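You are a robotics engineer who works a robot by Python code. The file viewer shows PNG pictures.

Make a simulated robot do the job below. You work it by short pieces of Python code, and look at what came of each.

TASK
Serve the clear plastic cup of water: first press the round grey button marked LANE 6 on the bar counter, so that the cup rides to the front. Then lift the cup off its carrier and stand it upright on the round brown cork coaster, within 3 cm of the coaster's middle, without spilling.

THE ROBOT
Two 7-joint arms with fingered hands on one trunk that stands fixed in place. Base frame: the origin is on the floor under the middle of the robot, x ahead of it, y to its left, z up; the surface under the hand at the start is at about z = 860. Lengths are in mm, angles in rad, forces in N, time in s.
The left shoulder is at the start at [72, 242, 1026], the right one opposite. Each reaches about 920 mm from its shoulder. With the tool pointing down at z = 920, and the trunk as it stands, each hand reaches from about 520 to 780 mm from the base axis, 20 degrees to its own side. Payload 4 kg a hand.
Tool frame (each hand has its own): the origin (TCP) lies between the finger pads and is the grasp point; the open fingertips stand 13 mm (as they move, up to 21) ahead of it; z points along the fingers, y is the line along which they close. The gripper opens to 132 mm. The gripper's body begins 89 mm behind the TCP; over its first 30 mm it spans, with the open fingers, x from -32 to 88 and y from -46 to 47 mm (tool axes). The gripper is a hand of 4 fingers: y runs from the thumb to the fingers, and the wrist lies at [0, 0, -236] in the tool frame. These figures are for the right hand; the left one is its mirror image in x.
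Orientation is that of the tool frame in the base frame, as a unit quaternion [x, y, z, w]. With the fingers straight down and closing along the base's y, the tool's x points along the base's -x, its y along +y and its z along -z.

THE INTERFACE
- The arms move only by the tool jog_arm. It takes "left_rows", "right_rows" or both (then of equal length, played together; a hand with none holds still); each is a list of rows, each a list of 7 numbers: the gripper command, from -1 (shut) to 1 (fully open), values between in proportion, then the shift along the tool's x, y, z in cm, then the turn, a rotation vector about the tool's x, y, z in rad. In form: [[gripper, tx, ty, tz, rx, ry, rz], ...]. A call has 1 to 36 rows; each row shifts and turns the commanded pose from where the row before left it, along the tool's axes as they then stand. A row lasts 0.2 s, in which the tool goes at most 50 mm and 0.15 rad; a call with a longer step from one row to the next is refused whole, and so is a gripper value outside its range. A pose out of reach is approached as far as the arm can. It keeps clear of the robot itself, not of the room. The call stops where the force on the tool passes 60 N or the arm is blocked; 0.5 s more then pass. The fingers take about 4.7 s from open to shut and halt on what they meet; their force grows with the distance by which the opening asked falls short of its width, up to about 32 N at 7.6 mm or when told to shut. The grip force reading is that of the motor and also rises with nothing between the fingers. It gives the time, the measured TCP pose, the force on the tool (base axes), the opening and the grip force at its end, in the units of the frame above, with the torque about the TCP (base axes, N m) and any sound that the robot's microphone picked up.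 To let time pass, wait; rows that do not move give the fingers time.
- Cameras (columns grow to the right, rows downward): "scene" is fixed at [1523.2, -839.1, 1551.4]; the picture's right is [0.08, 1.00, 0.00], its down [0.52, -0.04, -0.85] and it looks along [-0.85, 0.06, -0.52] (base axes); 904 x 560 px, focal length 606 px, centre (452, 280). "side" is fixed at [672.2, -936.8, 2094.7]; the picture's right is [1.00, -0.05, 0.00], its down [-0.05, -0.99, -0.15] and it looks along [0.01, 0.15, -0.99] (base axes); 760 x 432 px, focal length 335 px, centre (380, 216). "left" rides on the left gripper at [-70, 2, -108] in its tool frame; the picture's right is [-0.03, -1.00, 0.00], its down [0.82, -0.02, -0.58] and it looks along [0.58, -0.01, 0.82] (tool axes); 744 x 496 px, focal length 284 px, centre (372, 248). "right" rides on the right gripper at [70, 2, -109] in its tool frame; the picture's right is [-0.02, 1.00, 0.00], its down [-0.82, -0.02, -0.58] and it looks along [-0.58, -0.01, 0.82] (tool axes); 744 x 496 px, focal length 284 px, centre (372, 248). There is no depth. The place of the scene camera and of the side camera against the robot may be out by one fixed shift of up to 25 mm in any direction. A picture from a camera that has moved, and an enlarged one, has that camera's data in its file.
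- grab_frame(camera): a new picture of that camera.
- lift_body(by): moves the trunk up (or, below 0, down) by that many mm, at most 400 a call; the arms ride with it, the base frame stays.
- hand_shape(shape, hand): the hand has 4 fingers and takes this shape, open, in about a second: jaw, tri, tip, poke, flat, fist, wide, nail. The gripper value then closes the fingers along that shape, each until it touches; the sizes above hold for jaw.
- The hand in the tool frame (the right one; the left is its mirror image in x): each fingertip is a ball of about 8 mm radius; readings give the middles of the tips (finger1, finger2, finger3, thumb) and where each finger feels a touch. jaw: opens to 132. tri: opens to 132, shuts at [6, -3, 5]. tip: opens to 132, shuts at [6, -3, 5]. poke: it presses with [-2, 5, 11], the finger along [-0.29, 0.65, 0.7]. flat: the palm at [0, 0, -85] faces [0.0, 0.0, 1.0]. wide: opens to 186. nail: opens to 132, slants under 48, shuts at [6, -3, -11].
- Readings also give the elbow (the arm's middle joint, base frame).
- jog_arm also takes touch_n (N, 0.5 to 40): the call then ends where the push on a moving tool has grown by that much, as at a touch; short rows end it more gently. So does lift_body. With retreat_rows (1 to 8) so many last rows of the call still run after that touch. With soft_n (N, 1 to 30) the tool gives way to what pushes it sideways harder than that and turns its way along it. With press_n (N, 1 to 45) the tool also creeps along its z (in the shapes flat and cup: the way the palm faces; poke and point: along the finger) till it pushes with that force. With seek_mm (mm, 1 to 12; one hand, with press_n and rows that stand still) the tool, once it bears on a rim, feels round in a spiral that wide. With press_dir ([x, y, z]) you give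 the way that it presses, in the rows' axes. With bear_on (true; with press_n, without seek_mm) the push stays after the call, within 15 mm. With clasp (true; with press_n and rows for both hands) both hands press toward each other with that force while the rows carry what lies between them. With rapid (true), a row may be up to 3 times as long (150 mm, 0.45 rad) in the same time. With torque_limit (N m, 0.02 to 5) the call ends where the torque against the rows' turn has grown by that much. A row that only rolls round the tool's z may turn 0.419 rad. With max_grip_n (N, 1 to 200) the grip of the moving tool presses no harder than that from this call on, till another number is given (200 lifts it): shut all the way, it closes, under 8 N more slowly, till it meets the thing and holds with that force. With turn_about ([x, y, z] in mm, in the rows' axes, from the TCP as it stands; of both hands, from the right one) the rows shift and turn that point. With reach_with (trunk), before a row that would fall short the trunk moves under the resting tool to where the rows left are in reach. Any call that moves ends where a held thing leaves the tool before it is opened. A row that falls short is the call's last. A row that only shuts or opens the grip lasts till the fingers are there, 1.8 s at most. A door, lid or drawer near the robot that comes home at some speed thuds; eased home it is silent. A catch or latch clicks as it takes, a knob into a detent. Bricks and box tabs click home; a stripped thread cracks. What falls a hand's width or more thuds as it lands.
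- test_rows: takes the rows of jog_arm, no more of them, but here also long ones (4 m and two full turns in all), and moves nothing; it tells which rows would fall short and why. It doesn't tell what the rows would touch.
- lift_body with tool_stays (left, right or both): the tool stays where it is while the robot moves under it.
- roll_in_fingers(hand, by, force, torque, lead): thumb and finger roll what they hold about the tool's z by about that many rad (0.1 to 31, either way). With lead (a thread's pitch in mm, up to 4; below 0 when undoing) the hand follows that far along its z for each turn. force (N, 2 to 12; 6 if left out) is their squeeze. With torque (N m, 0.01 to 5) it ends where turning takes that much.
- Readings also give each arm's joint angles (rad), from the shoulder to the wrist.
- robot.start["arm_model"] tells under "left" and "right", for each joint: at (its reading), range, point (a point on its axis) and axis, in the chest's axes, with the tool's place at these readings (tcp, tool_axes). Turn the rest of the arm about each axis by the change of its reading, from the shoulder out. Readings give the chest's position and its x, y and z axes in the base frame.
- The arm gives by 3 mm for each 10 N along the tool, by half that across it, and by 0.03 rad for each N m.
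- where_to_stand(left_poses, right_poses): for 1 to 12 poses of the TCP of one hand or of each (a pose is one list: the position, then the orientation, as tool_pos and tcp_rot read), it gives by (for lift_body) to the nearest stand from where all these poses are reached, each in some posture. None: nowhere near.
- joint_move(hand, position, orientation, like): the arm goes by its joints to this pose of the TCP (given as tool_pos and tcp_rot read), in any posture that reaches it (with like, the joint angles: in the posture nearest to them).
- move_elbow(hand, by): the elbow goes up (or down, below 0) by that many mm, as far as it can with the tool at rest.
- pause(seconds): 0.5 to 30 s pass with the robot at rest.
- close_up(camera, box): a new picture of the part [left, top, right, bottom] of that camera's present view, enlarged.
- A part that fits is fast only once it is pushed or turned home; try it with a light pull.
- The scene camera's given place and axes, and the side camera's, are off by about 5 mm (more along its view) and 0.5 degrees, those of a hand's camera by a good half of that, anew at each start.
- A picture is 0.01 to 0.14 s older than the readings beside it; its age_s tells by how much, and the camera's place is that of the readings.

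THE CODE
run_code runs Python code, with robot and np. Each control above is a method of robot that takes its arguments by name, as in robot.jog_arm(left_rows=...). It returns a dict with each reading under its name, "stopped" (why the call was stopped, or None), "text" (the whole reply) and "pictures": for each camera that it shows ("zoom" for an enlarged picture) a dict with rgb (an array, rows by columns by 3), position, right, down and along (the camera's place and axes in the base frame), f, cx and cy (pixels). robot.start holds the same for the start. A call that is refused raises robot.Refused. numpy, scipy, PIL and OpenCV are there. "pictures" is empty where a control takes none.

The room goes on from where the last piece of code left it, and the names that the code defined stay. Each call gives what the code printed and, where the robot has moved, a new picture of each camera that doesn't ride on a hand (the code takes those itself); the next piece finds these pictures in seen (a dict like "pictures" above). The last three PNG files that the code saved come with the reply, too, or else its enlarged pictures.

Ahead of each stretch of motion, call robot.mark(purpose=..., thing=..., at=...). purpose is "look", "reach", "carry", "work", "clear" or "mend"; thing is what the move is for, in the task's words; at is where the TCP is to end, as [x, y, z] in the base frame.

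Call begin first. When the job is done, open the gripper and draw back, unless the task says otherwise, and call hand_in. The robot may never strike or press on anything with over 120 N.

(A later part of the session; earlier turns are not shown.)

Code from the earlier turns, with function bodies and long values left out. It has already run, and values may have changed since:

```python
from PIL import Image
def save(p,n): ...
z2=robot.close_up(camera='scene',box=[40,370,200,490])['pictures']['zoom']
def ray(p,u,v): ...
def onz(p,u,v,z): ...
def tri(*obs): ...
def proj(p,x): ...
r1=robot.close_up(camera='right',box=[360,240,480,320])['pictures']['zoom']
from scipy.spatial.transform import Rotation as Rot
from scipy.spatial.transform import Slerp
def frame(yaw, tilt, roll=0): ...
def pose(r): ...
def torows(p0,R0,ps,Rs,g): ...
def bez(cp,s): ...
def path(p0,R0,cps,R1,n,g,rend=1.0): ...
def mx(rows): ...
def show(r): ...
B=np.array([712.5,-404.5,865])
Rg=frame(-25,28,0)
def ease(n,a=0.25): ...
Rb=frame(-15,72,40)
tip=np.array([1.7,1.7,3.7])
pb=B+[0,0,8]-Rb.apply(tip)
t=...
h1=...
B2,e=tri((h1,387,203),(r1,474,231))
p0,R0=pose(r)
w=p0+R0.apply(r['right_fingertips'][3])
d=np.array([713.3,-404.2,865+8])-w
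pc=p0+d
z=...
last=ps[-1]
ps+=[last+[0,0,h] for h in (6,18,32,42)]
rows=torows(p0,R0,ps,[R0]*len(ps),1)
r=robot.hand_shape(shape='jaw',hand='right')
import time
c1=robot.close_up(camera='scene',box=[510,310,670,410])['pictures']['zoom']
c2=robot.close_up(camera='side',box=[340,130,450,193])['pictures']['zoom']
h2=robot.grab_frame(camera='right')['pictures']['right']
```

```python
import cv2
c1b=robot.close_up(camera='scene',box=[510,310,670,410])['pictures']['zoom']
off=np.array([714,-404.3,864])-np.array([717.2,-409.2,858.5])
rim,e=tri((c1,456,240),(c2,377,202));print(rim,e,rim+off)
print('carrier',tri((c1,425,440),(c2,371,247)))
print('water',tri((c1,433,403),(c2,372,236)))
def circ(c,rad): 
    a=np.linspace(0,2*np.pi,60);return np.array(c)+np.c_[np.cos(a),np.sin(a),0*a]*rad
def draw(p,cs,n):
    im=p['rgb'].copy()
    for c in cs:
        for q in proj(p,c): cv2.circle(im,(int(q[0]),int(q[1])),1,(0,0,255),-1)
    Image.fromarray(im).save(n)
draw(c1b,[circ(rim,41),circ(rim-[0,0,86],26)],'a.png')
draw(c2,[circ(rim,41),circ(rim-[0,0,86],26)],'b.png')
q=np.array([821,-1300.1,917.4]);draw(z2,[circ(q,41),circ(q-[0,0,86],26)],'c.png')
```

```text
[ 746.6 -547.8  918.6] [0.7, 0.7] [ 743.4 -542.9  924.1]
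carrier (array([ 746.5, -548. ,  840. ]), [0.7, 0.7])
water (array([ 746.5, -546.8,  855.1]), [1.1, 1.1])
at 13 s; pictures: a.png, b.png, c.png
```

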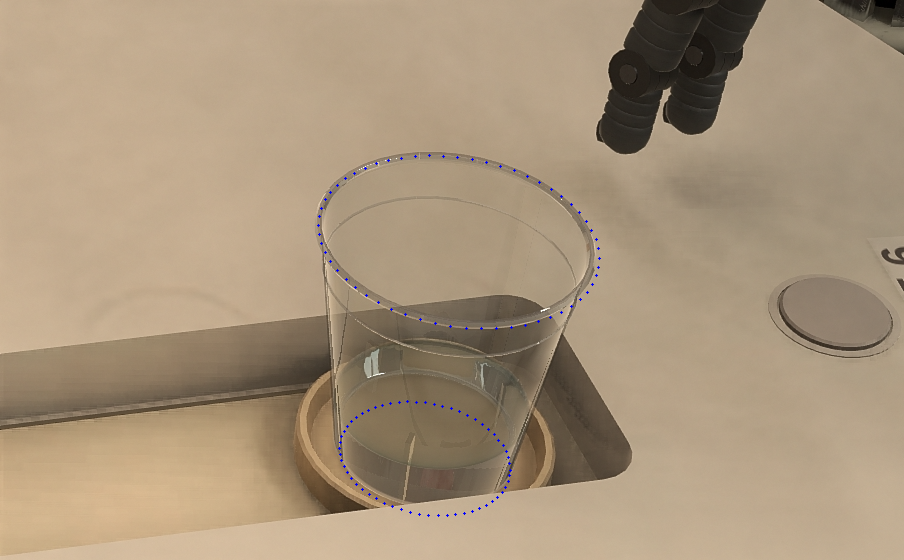

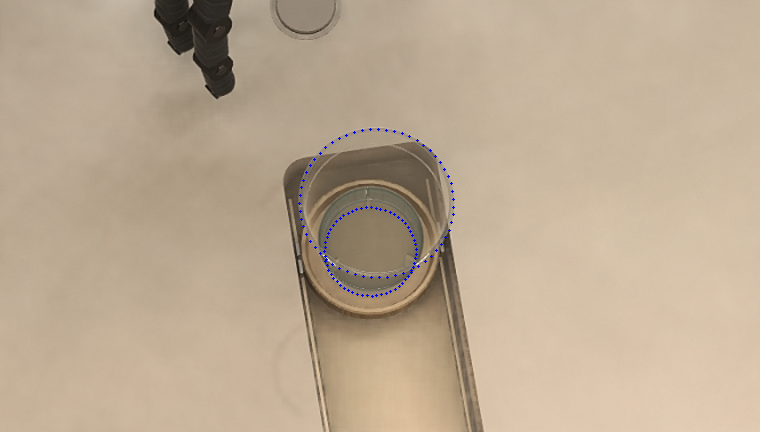

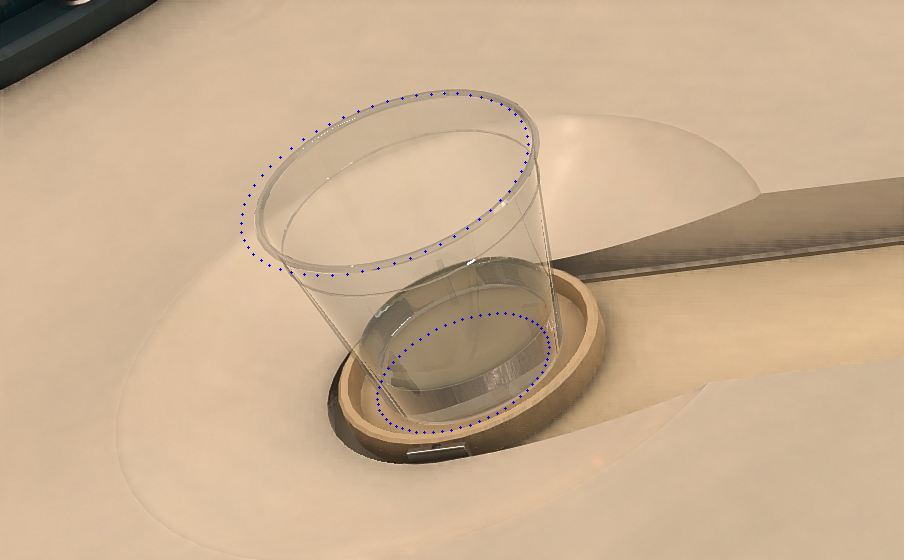

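```python
CUP=np.array([743.4,-542.9,893.5])
Rg=frame(-28,22,0)
pg=CUP-Rg.apply([0,0,11]);print(pg)
p0,R0=pose(r)
hd=np.array([np.cos(np.radians(-28)),np.sin(np.radians(-28)),0])
cps=[p0+[-45,-25,25],pg-hd*150+[0,0,30],pg]
n=18;ss=ease(n);sl=Slerp([0,1],Rot.concatenate([R0,Rg]))
sr=np.r_[ease(12),np.ones(n-12)]
ps=[bez([p0]+cps,s) for s in ss];Rs=[sl(min(1,s)) for s in sr]
pts=np.array([[x,sy*y,z] for x in(-18,18) for sy in(-1,1) for y,z in((74,5),(70,-20),(62,-47),(48,-70),(33,-90),(0,-95))])
for p,Rr in zip(ps,Rs):
    w=p+Rr.apply(pts);print(p.round(),(np.linalg.norm(w[:,:2]-CUP[:2],axis=1).min()-41-10).round(),(w[:,2].min()-8-860).round())
rows=torows(p0,R0,ps,Rs,1);print(mx(rows))
Rp=frame(-50,22)
print(robot.test_rows(right_rows=rows+torows(pg,Rg,[pg+[0,0,65],np.array([430,-644,963.]),np.array([430,-644,920.])],[Rg,Rp,Rp],1))['text'])
```

```text
[ 734.39479772 -538.11184901  897.62067253]
[ 710. -406.  916.] 61.0 24.0
[ 705. -408.  919.] 60.0 25.0
[ 698. -412.  922.] 60.0 27.0
[ 689. -418.  925.] 60.0 30.0
[ 680. -424.  927.] 62.0 32.0
[ 672. -431.  928.] 64.0 33.0
[ 665. -438.  929.] 65.0 35.0
[ 659. -446.  928.] 66.0 36.0
[ 656. -454.  927.] 65.0 36.0
[ 655. -463.  925.] 63.0 36.0
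[ 657. -473.  923.] 60.0 35.0
[ 663. -483.  919.] 55.0 33.0
[ 672. -495.  915.] 48.0 29.0
[ 685. -506.  911.] 39.0 24.0
[ 701. -518.  906.] 30.0 19.0
[ 717. -529.  902.] 25.0 15.0
[ 730. -536.  899.] 23.0 12.0
[ 734. -538.  898.] 22.0 11.0
(np.float64(2.07), np.float64(0.103))
every row is in reach
right fingertips at the last pose, as now bent (base frame): [[380.0, -700.0, 937.0], [372.0, -689.0, 903.0], [485.0, -594.0, 903.0], [494.0, -604.0, 936.0]]
at 13 s; pictures: scene, side
```

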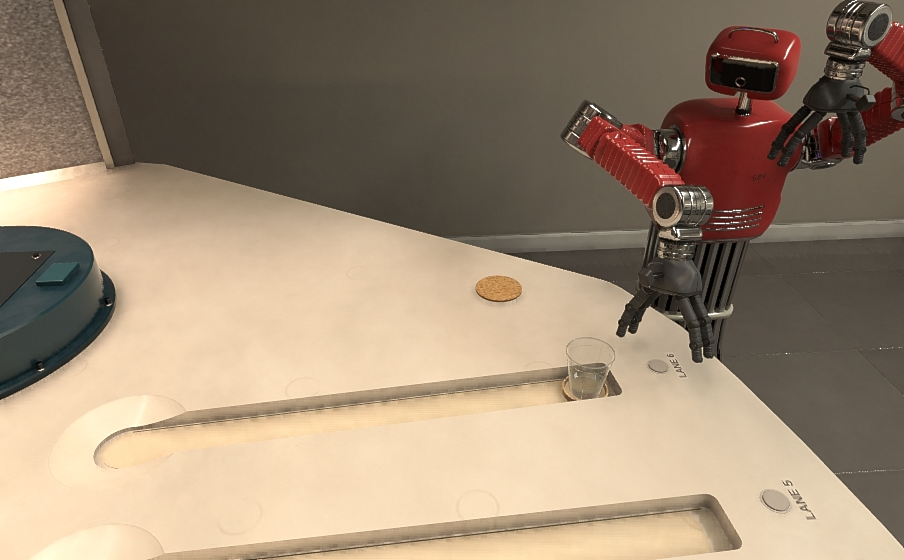

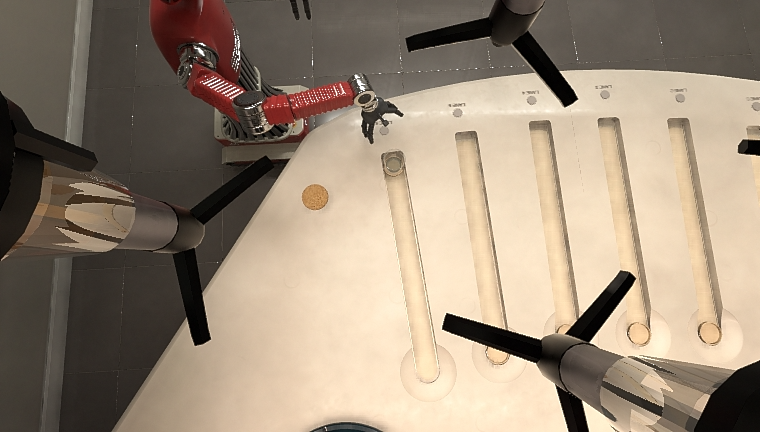

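```python
g=np.r_[np.ones(13),np.linspace(1,0.62,6)[1:]]
rows=torows(p0,R0,ps,Rs,g)
robot.mark(purpose='reach',thing='clear plastic cup of water',at=[float(v) for v in pg.round()])
r=robot.jog_arm(right_rows=rows);show(r)
p,Rr=pose(r);print((p+Rr.apply(r['right_fingertips'])).round(1),np.degrees((Rr*Rg.inv()).as_rotvec()))
a=robot.close_up(camera='scene',box=[490,280,700,410])['pictures']['zoom'];save(a,'a.png')
b=robot.close_up(camera='side',box=[330,125,450,193])['pictures']['zoom'];save(b,'b.png')
h3=robot.grab_frame(camera='right')['pictures']['right'];draw(h3,[circ(rim+off,41),circ(rim+off-[0,0,84],27)],'c.png')
```

```text
{'stopped': None, 'clock': 17.2, 'right_tool_pos': [735.0, -537.8, 898.8], 'right_tcp_rot': [0.805, -0.2, 0.542, 0.137], 'right_wrist_force': [-0.5, -0.4, -0.5], 'right_moment': [-0.01, 0.01, 0.02], 'right_gripper_width': 109.2, 'right_gripper_force': 3.9, 'right_shape': 'jaw', 'right_fingertips': [[18.0, 62.0, 4.8], [-17.5, 61.2, 4.8], [-17.9, -62.2, 6.1], [18.1, -59.3, 5.5]], 'right_joint angles': [-0.698, 2.217, 0.459, 1.644, -2.709, 0.796, 0.377], 'right_elbow': [262.0, -514.6, 1144.7], "right joints allow a turn about the tool's z of": [2.967, -3.84], 'chest position': [52.6, -0.7, 1029.2]}
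[[ 715.8 -597.7  913.9]
 [ 704.3 -590.9  881. ]
 [ 763.3 -482.5  879.7]
 [ 773.4 -491.   913.3]] [-0.17086258  0.13846194 -0.05053601]
at 17 s; pictures: scene, side, a.png, b.png, c.png
```

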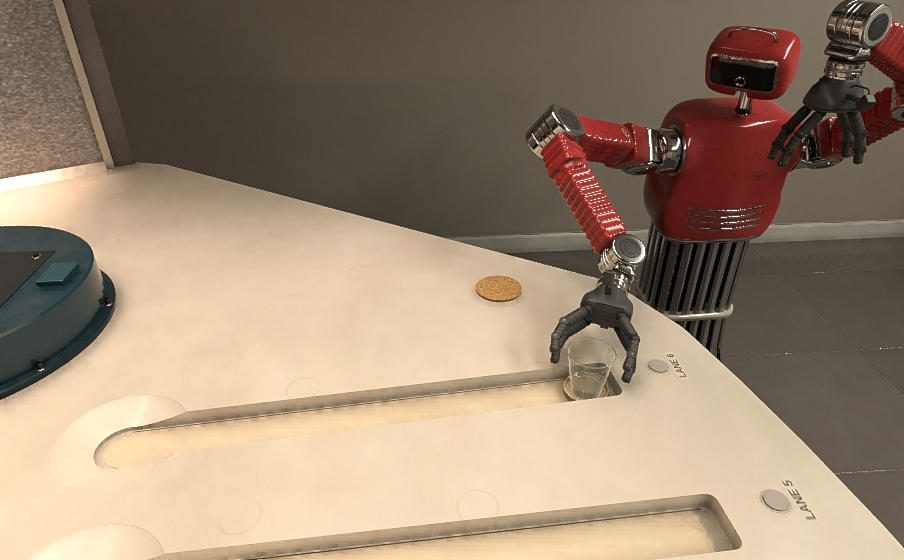

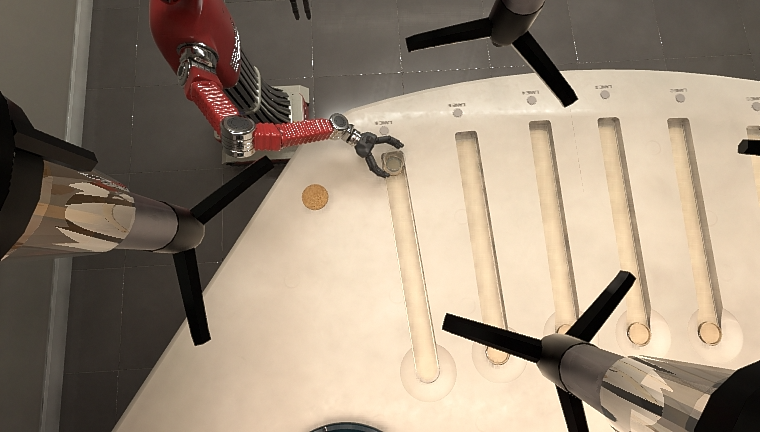

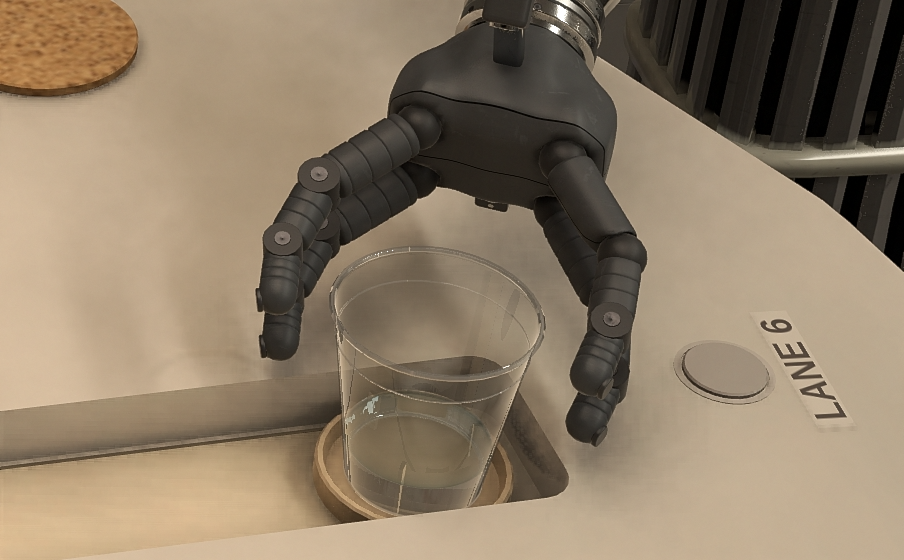

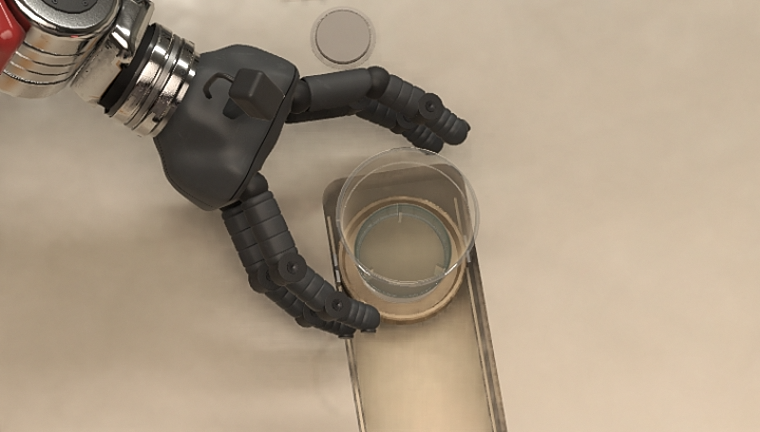

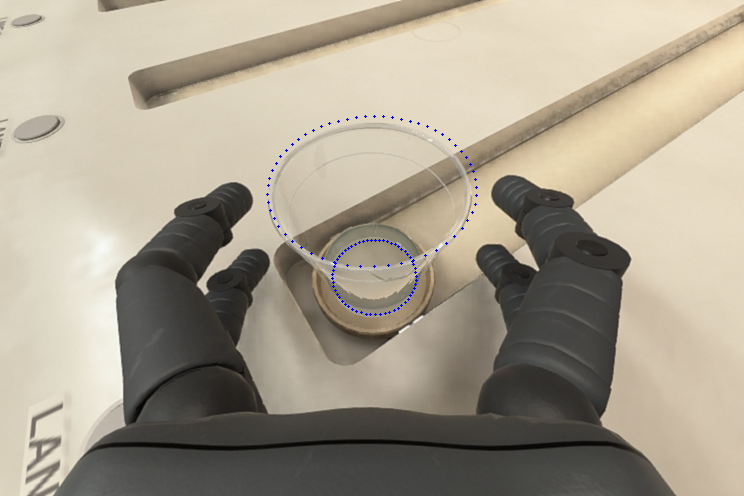

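```python
p0,R0=pose(r)
pg=np.array([743.5,-543.0,893.0])-Rg.apply([0,0,5.3])
ps=[p0+(pg-p0)*s for s in (0.4,0.8,1,1,1,1,1,1)]
rows=torows(p0,R0,ps,[Rg]*8,[0.54,0.46,0.38,-1,-1,-1,-1,-1])
robot.mark(purpose='reach',thing='clear plastic cup of water',at=[float(v) for v in pg.round()])
r=robot.jog_arm(right_rows=rows,max_grip_n=4);print(r['text'][r['text'].find('right_tool_pos'):])
p,Rr=pose(r);print((p+Rr.apply(r['right_fingertips'])).round(1),np.degrees((Rr*Rg.inv()).as_rotvec()))
a=robot.close_up(camera='scene',box=[490,280,700,410])['pictures']['zoom'];save(a,'a.png')
b=robot.close_up(camera='side',box=[330,125,450,193])['pictures']['zoom'];save(b,'b.png')
h4=robot.grab_frame(camera='right')['pictures']['right'];draw(h4,[circ(rim+off,41),circ(rim+off-[0,0,84],27)],'c.png')
```

```text
right_tool_pos: [738.5, -540.2, 895.0]
right_tcp_rot: [0.805, -0.202, 0.542, 0.133]
right_wrist_force: [0.2, -1.1, 0.5]
right_mean force: [-0.04, -0.07, 0.01]
right_moment: [0.0, -0.02, -0.01]
right_gripper_width: 65.9
right_gripper_force: 4.0
right_shape: jaw
right_fingertips: [[17.9, 40.5, 5.3], [-18.0, 37.2, 4.5], [-17.7, -37.6, 4.4], [18.5, -43.0, 4.5]]
right_touch: [[19.9, 34.1, 3.7], [-17.5, 30.8, 5.2], [-17.2, -30.9, 5.6], [19.4, -38.2, -1.3]]
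right_joint angles: [-0.716, 2.22, 0.466, 1.625, -2.712, 0.778, 0.387]
right_elbow: [263.8, -514.7, 1144.6]
right joints allow a turn about the tool's z of: [2.967, -3.84]
trunk travel left (down, up): [-255.0, 500.0]
chest position: [52.6, -0.8, 1029.2]
chest axes: [[0.9798, 0.0, -0.2002], [0.0, 1.0, 0.0001], [0.2002, -0.0001, 0.9798]]
[[ 729.8 -581.5  909.4]
 [ 718.8 -571.7  876.5]
 [ 753.9 -505.7  877.1]
 [ 768.5 -507.5  910.6]] [0.32211075 0.01556318 0.01379193]
at 21 s; pictures: scene, side, a.png, b.png, c.png
```

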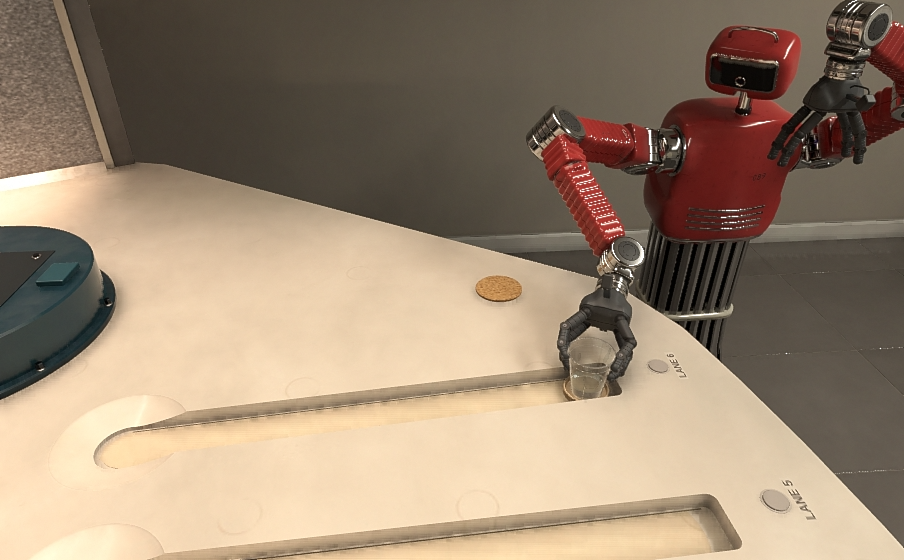

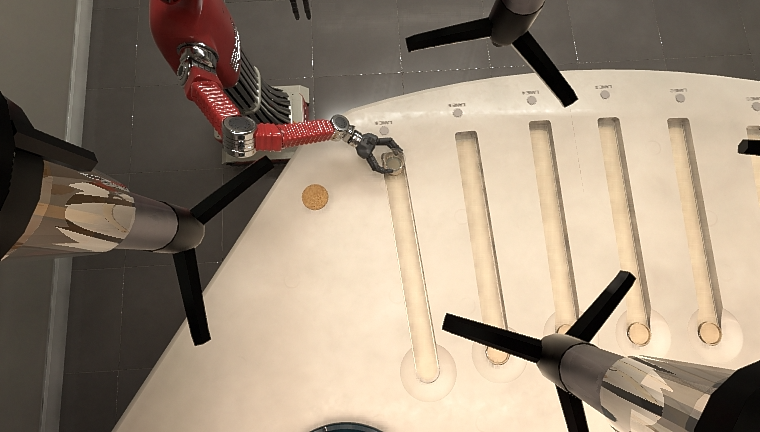

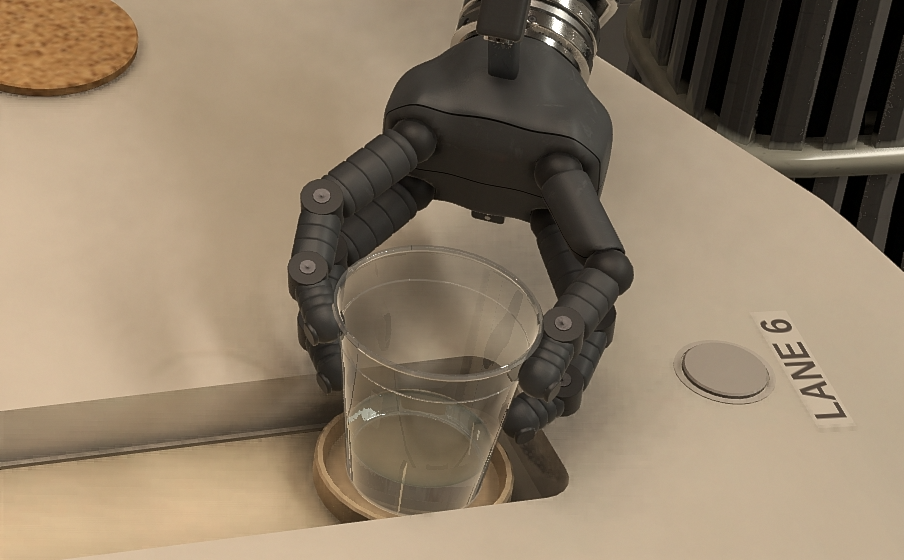

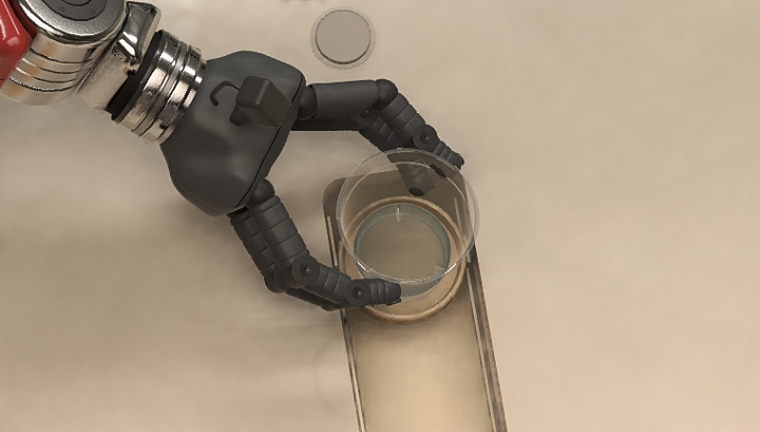

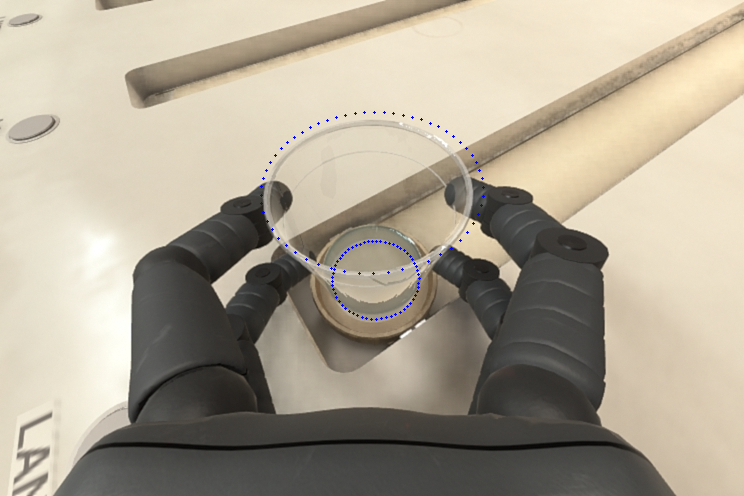

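```python
p0,R0=pose(r);pgrasp,Rgrasp=p0.copy(),R0
ps=[p0+np.array([0,0,62])*s for s in ease(8,0.45)]
robot.mark(purpose='carry',thing='clear plastic cup of water',at=[434.,-648.,921.])
r=robot.jog_arm(right_rows=torows(p0,R0,ps,[R0]*8,-1));show(r)
a=robot.close_up(camera='scene',box=[460,250,700,400])['pictures']['zoom'];save(a,'a.png')
b=robot.close_up(camera='side',box=[290,125,450,216])['pictures']['zoom'];save(b,'b.png')
h5=robot.grab_frame(camera='right')['pictures']['right'];save(h5,'c.png')
```

```text
{'stopped': None, 'clock': 22.5, 'right_tool_pos': [738.8, -541.1, 956.4], 'right_tcp_rot': [0.805, -0.202, 0.542, 0.133], 'right_wrist_force': [0.2, -0.1, -1.7], 'right_moment': [-0.02, 0.0, 0.05], 'right_gripper_width': 65.9, 'right_gripper_force': 4.4, 'right_shape': 'jaw', 'right_fingertips': [[17.9, 40.5, 5.3], [-18.0, 37.2, 4.5], [-17.7, -37.6, 4.4], [18.5, -43.0, 4.5]], 'right_touch': [[19.4, 34.7, 2.7], [-17.2, 30.7, 6.0], [-16.4, -31.3, 5.7], [18.9, -38.7, -0.9]], 'right_joint angles': [-0.565, 2.238, 0.426, 1.627, -2.543, 0.752, 0.237], 'right_elbow': [252.9, -513.1, 1173.4], "right joints allow a turn about the tool's z of": [3.142, -3.665], 'chest position': [52.6, -0.8, 1029.2]}
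at 23 s; pictures: scene, side, a.png, b.png, c.png
```

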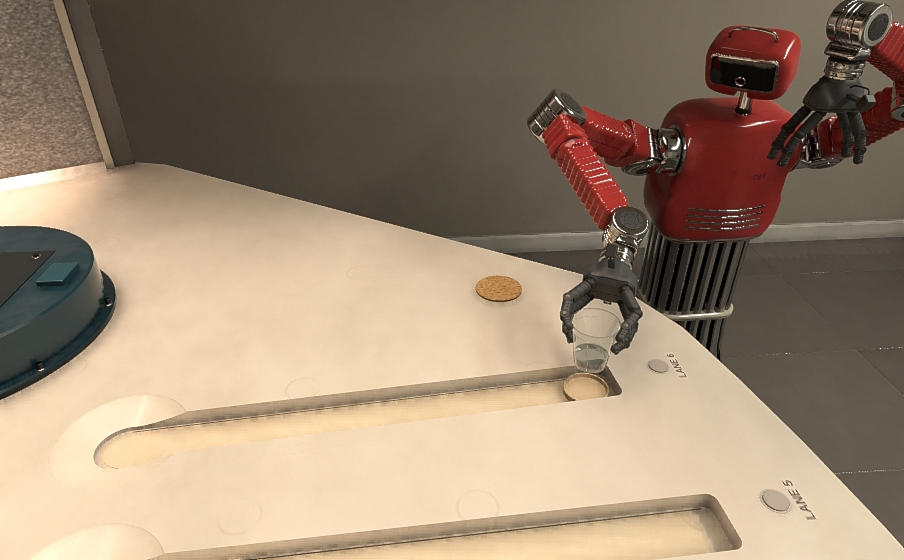

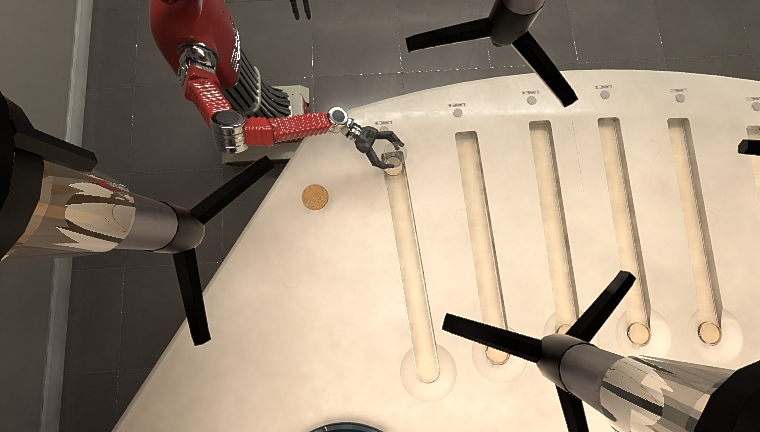

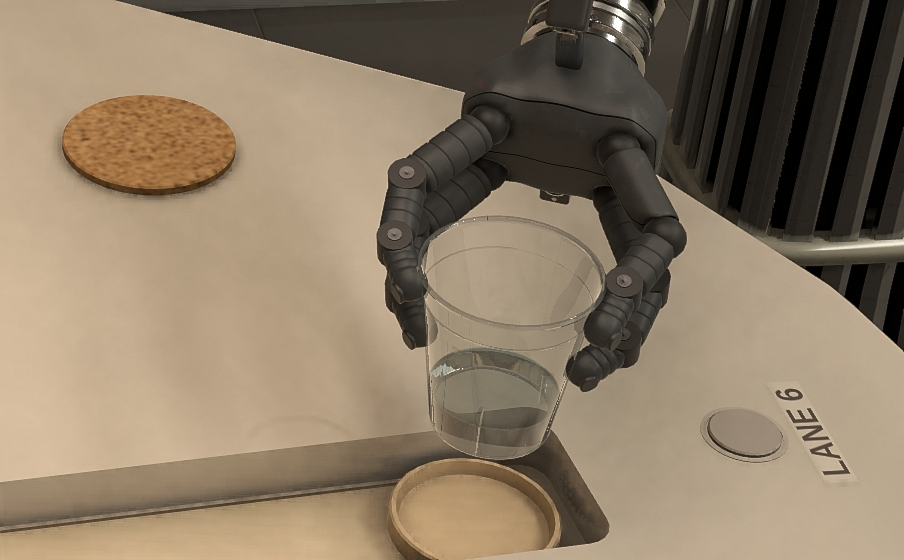

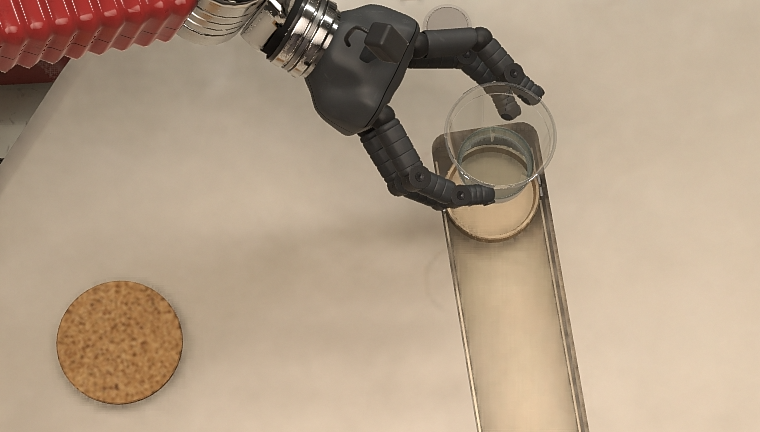

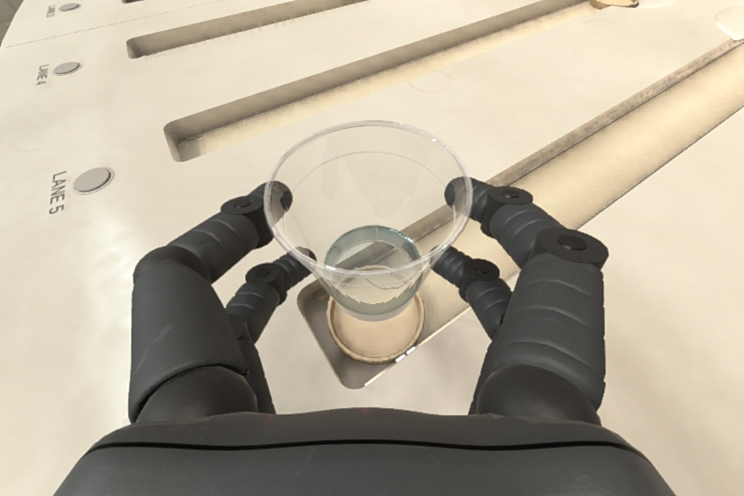

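```python
p0,R0=pose(r)
cup_t=Rgrasp.inv().apply(np.array([743.2,-542.3,pgrasp[2]])-pgrasp)
Rp=Rot.from_euler('z',-27,degrees=True)*Rgrasp
CO=np.array([438.5,-652.4,865])
pp=np.array([CO[0],CO[1],921.])-Rp.apply(cup_t)
pa=pp+[0,0,13]
rows=path(p0,R0,[p0*0.55+pa*0.45+[0,0,12],pa+[10,4,28],pa],Rp,18,-1);print(mx(rows),pp)
hp=np.array([np.cos(np.radians(-55)),np.sin(np.radians(-55)),0])
t=robot.test_rows(right_rows=rows+torows(pa,Rp,[pp-[0,0,6],pp-hp*70+[0,0,50],pp-hp*100+[0,0,140]],[Rp]*3,-1))['text'];print(t)
if t.startswith('every row'):
    robot.mark(purpose='carry',thing='clear plastic cup of water',at=[float(v) for v in pp.round()])
    r=robot.jog_arm(right_rows=rows);show(r)
    a=robot.close_up(camera='scene',box=[410,205,590,317])['pictures']['zoom'];save(a,'a.png')
    b=robot.close_up(camera='side',box=[260,160,370,223])['pictures']['zoom'];save(b,'b.png')
    h6=robot.grab_frame(camera='right')['pictures']['right'];draw(h6,[circ(CO,49)],'c.png')
```

```text
(np.float64(2.98), np.float64(0.032)) [ 435.26564939 -648.39513095  921.        ]
right hand would fall short: row 20, 21 (row 20: joint 4 at its end (1 is at the shoulder); short by 13.0 mm and 0.0 rad; the last pose is in reach with the trunk moved by -50.0 mm; with reach_with the robot looks for a place from which the rows are in reach)
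right fingertips at the last pose, as now bent (base frame): [[350.0, -599.0, 1076.0], [346.0, -585.0, 1042.0], [407.0, -543.0, 1043.0], [419.0, -550.0, 1076.0]]
at 23 s; pictures: scene, side
```

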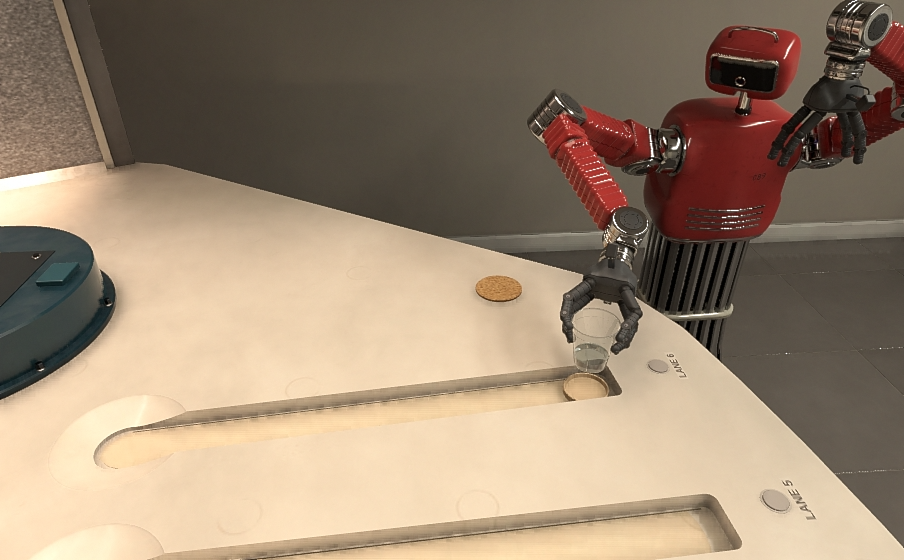

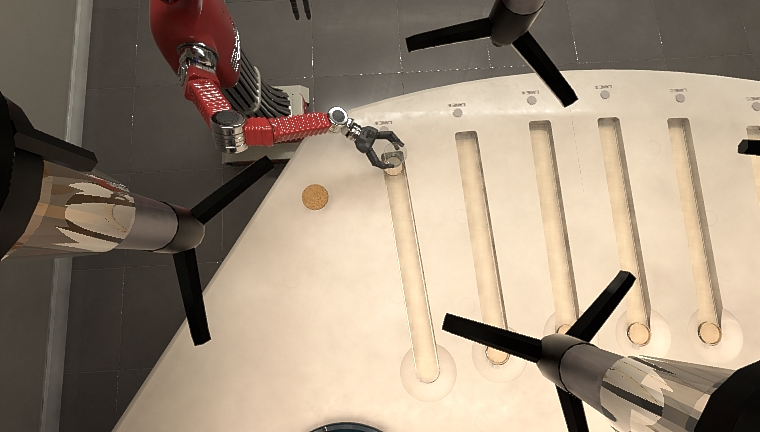

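```python
t=robot.test_rows(right_rows=rows+torows(pa,Rp,[pp-[0,0,6],pp-hp*25+[0,0,40],pp-hp*50+[0,0,160]],[Rp,frame(-55,27),frame(-55,42)],-1))['text'];print(t)
if t.startswith('every row'):
    robot.mark(purpose='carry',thing='clear plastic cup of water',at=[float(v) for v in pp.round()])
    r=robot.jog_arm(right_rows=rows);show(r)
    a=robot.close_up(camera='scene',box=[410,205,590,317])['pictures']['zoom'];save(a,'a.png')
    b=robot.close_up(camera='side',box=[260,160,370,223])['pictures']['zoom'];save(b,'b.png')
    h6=robot.grab_frame(camera='right')['pictures']['right'];draw(h6,[circ(CO,49)],'c.png')
```

```text
every row is in reach
right fingertips at the last pose, as now bent (base frame): [[382.0, -643.0, 1091.0], [371.0, -621.0, 1064.0], [432.0, -579.0, 1064.0], [450.0, -595.0, 1091.0]]
{'stopped': None, 'clock': 26.5, 'right_tool_pos': [435.7, -648.2, 934.5], 'right_tcp_rot': [0.735, -0.386, 0.496, 0.256], 'right_wrist_force': [1.0, 0.5, -0.2], 'right_moment': [-0.01, 0.0, -0.01], 'right_gripper_width': 65.9, 'right_gripper_force': 3.5, 'right_shape': 'jaw', 'right_fingertips': [[17.9, 40.5, 5.3], [-18.0, 37.2, 4.5], [-17.7, -37.6, 4.4], [18.5, -43.0, 4.5]], 'right_touch': [[19.2, 35.3, 2.4], [-17.1, 31.2, 6.7], [-17.8, -31.5, 5.5], [18.6, -38.2, -0.9]], 'right_joint angles': [0.614, 2.072, -0.721, 2.327, -2.683, 1.246, 0.415], 'right_elbow': [34.1, -556.8, 1172.8], "right joints allow a turn about the tool's z of": [2.967, -4.014], 'chest position': [53.3, 0.0, 1028.2]}
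at 27 s; pictures: scene, side, a.png, b.png, c.png
```

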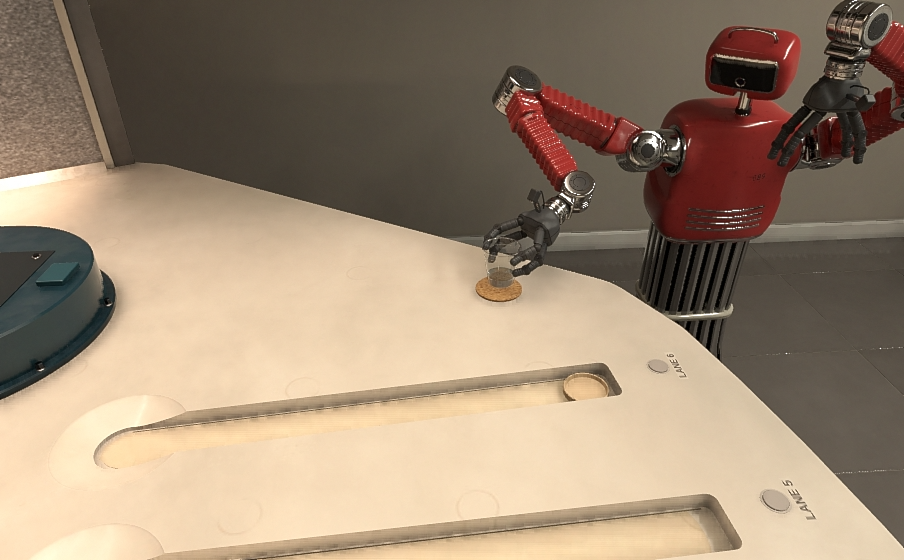

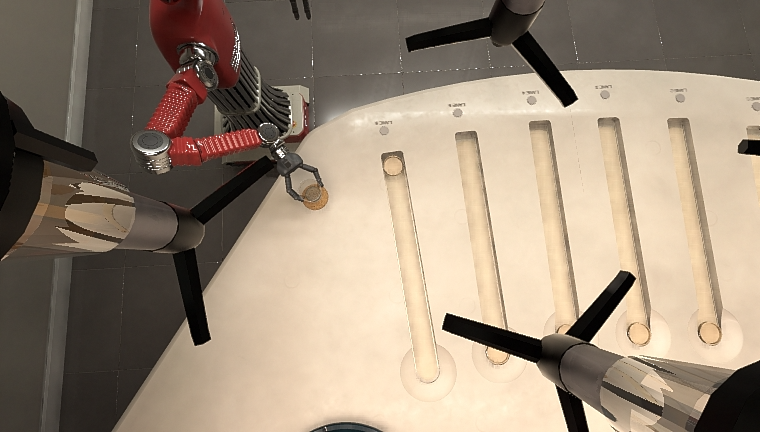

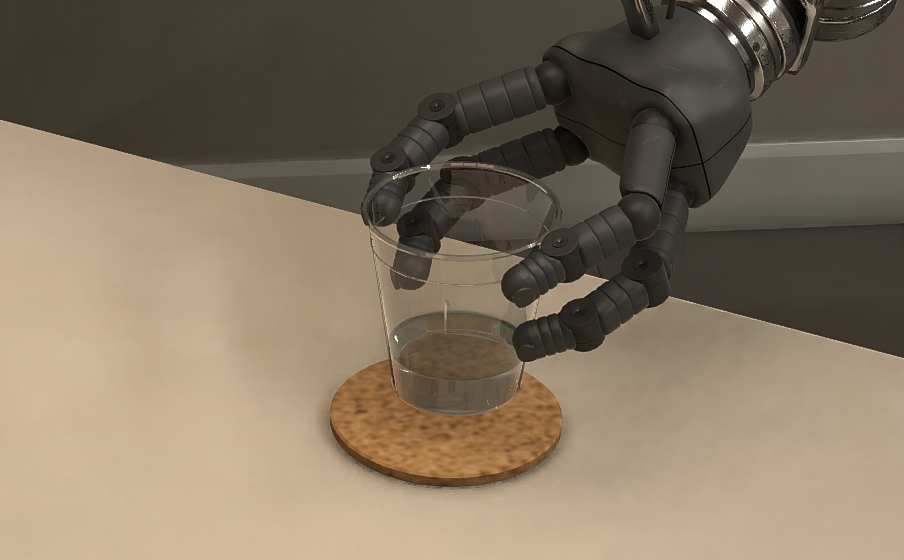

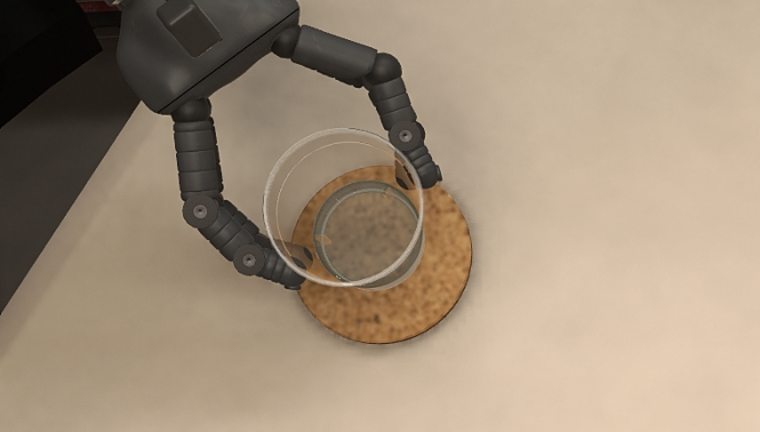

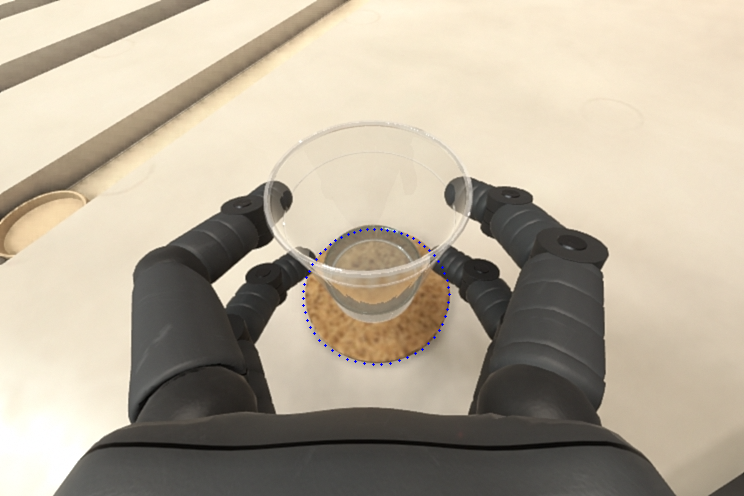

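```python
print('rim',tri((a,463,211),(b,344,207)),'coaster',tri((a,447,416),(b,382,254)),'bottom',tri((a,456,381),(b,375,243)))
p0,R0=pose(r)
dz=np.cumsum([3,3,3,2]+[1.3]*8)
ps=[p0+np.array([0,-min(1,d/9)*1.0,-d]) for d in dz]
r=robot.jog_arm(right_rows=torows(p0,R0,ps,[R0]*len(ps),-1),touch_n=2);show(r);print(r['text'][-300:])
a=robot.close_up(camera='scene',box=[410,205,590,317])['pictures']['zoom'];save(a,'a.png')
b=robot.close_up(camera='side',box=[260,160,370,223])['pictures']['zoom'];save(b,'b.png')
h7=robot.grab_frame(camera='right')['pictures']['right'];save(h7,'c.png')
```

```text
rim (array([ 443.1, -654.6,  958.2]), [0.4, 0.4]) coaster (array([ 443.4, -657.4,  859.2]), [0.6, 0.6]) bottom (array([ 442.9, -654.6,  876.2]), [1.0, 1.0])
{'stopped': "stopped in row 9 (right hand): the force on the tool changed by as much as was asked; the commanded pose now lies on the row's line, as far along as the tool got", 'clock': 28.7, 'right_tool_pos': [435.1, -649.5, 921.8], 'right_tcp_rot': [0.734, -0.385, 0.497, 0.256], 'right_wrist_force': [-0.4, 0.3, 0.5], 'right_moment': [-0.02, 0.0, -0.02], 'right_gripper_width': 65.4, 'right_gripper_force': 4.3, 'right_shape': 'jaw', 'right_fingertips': [[17.9, 40.5, 5.3], [-18.0, 37.2, 4.5], [-17.7, -37.6, 4.4], [18.5, -43.0, 4.5]], 'right_touch': [[19.7, 35.1, 3.4], [-17.5, 30.5, 6.5], [-16.4, -31.4, 6.4], [19.0, -38.4, -1.4]], 'right_joint angles': [0.606, 2.049, -0.75, 2.323, -2.726, 1.251, 0.438], 'right_elbow': [34.1, -564.6, 1169.1], "right joints allow a turn about the tool's z of": [2.967, -4.014], 'chest position': [53.0, 0.2, 1028.3]}
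(down, up): [-255.0, 500.0]
chest position: [53.0, 0.2, 1028.3]
chest axes: [[0.9796, 0.0, -0.201], [0.0, 1.0, 0.0], [0.201, 0.0, 0.9796]]
stopped in row 9 (right hand): the force on the tool changed by as much as was asked; the commanded pose now lies on the row's line, as far along as the tool got
at 29 s; pictures: scene, side, a.png, b.png, c.png
```

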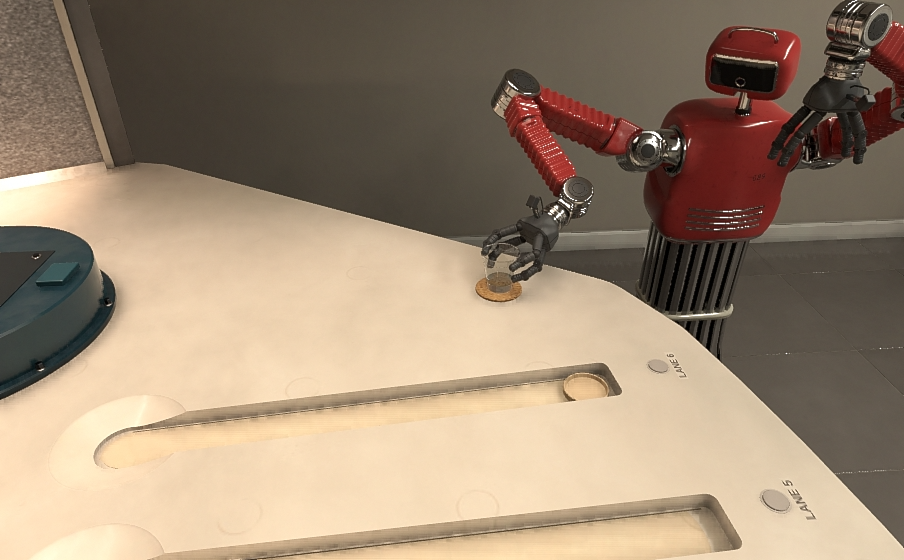

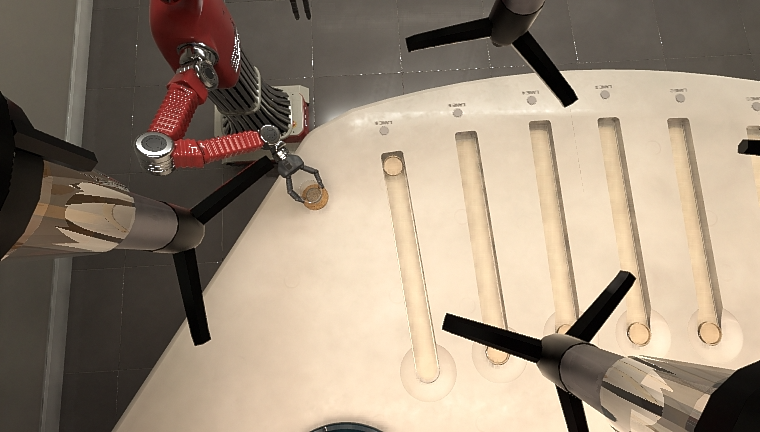

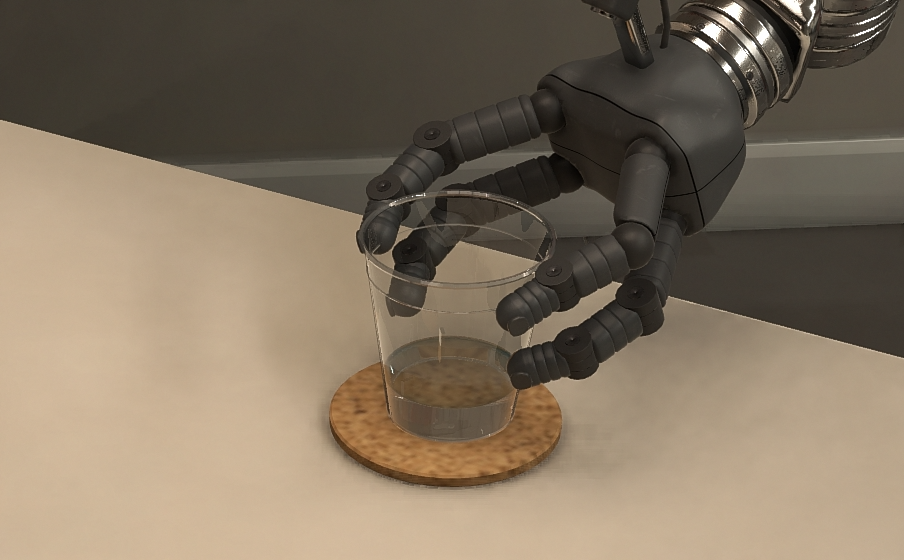

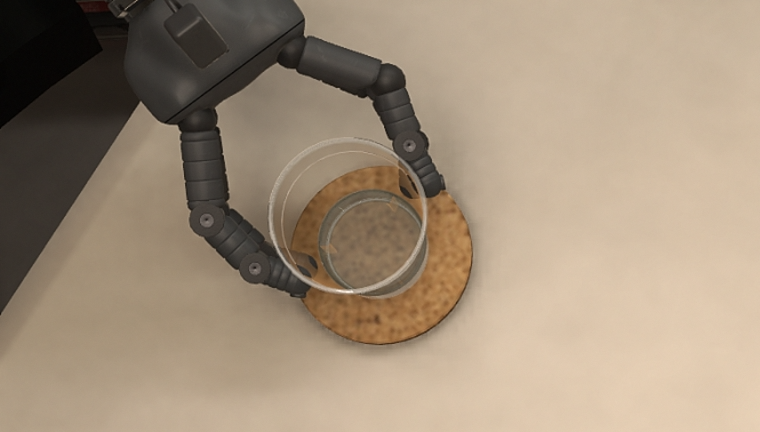

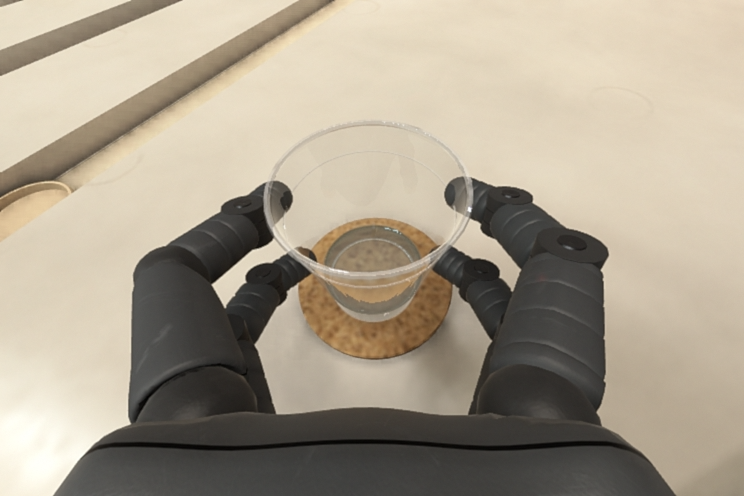

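```python
rm,e=tri((a,459,239),(b,349,216));print(rm,e)
a2=robot.close_up(camera='scene',box=[455,255,545,311])['pictures']['zoom'];save(a2,'a.png')
draw(a2,[circ([rm[0],rm[1],859.2],27),circ([443.4,-657.4,859.2],49)],'b.png')
```

```text
[ 442.9 -655.9  945. ] [0.7, 0.7]
at 29 s; pictures: a.png, b.png
```

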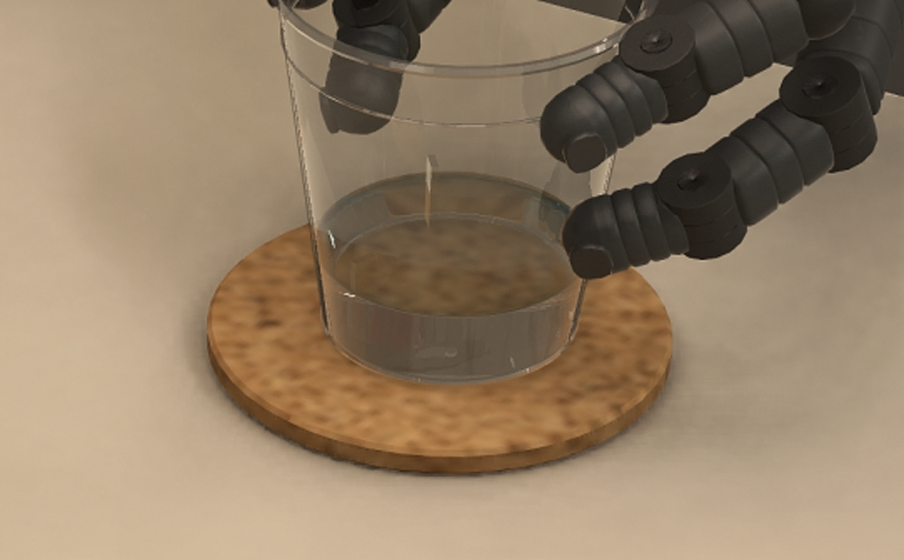

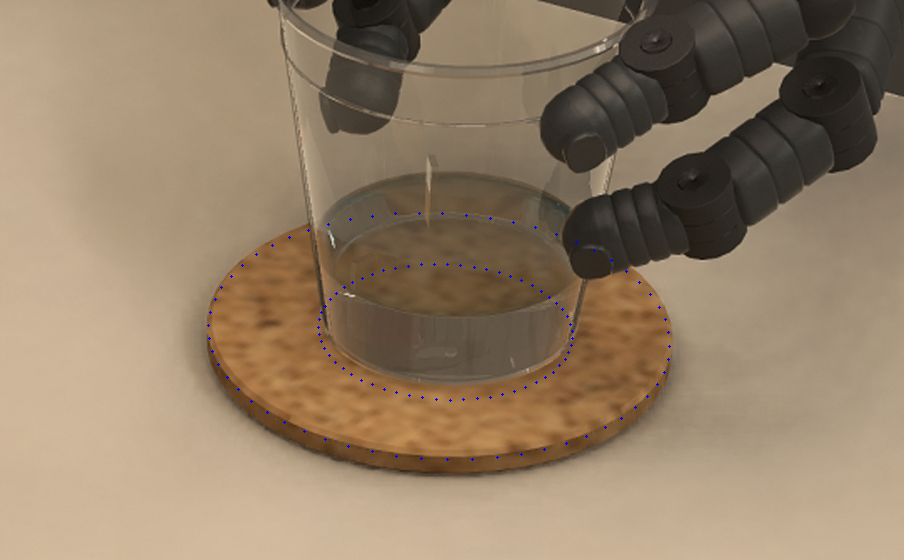

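```python
r=robot.pause(seconds=0.8);show(r)
```

```text
{'stopped': None, 'clock': 29.5, 'right_tool_pos': [435.2, -649.6, 921.9], 'right_tcp_rot': [0.734, -0.385, 0.497, 0.256], 'right_wrist_force': [0.9, 0.7, -0.1], 'right_mean force': [-0.04, -0.08, 0.04], 'right_moment': [0.02, -0.03, 0.0], 'right_gripper_width': 65.4, 'right_gripper_force': 4.2, 'right_shape': 'jaw', 'right_fingertips': [[17.9, 40.5, 5.3], [-18.0, 37.2, 4.5], [-17.7, -37.6, 4.4], [18.5, -43.0, 4.5]], 'right_touch': [[19.3, 35.4, 3.3], [-17.3, 31.4, 6.2], [-16.2, -30.7, 5.7], [19.0, -37.7, -1.4]], 'right_joint angles': [0.606, 2.049, -0.75, 2.323, -2.726, 1.251, 0.438], 'right_elbow': [34.1, -564.6, 1169.1], 'chest position': [53.1, 0.2, 1028.3]}
at 30 s; pictures: scene, side
```

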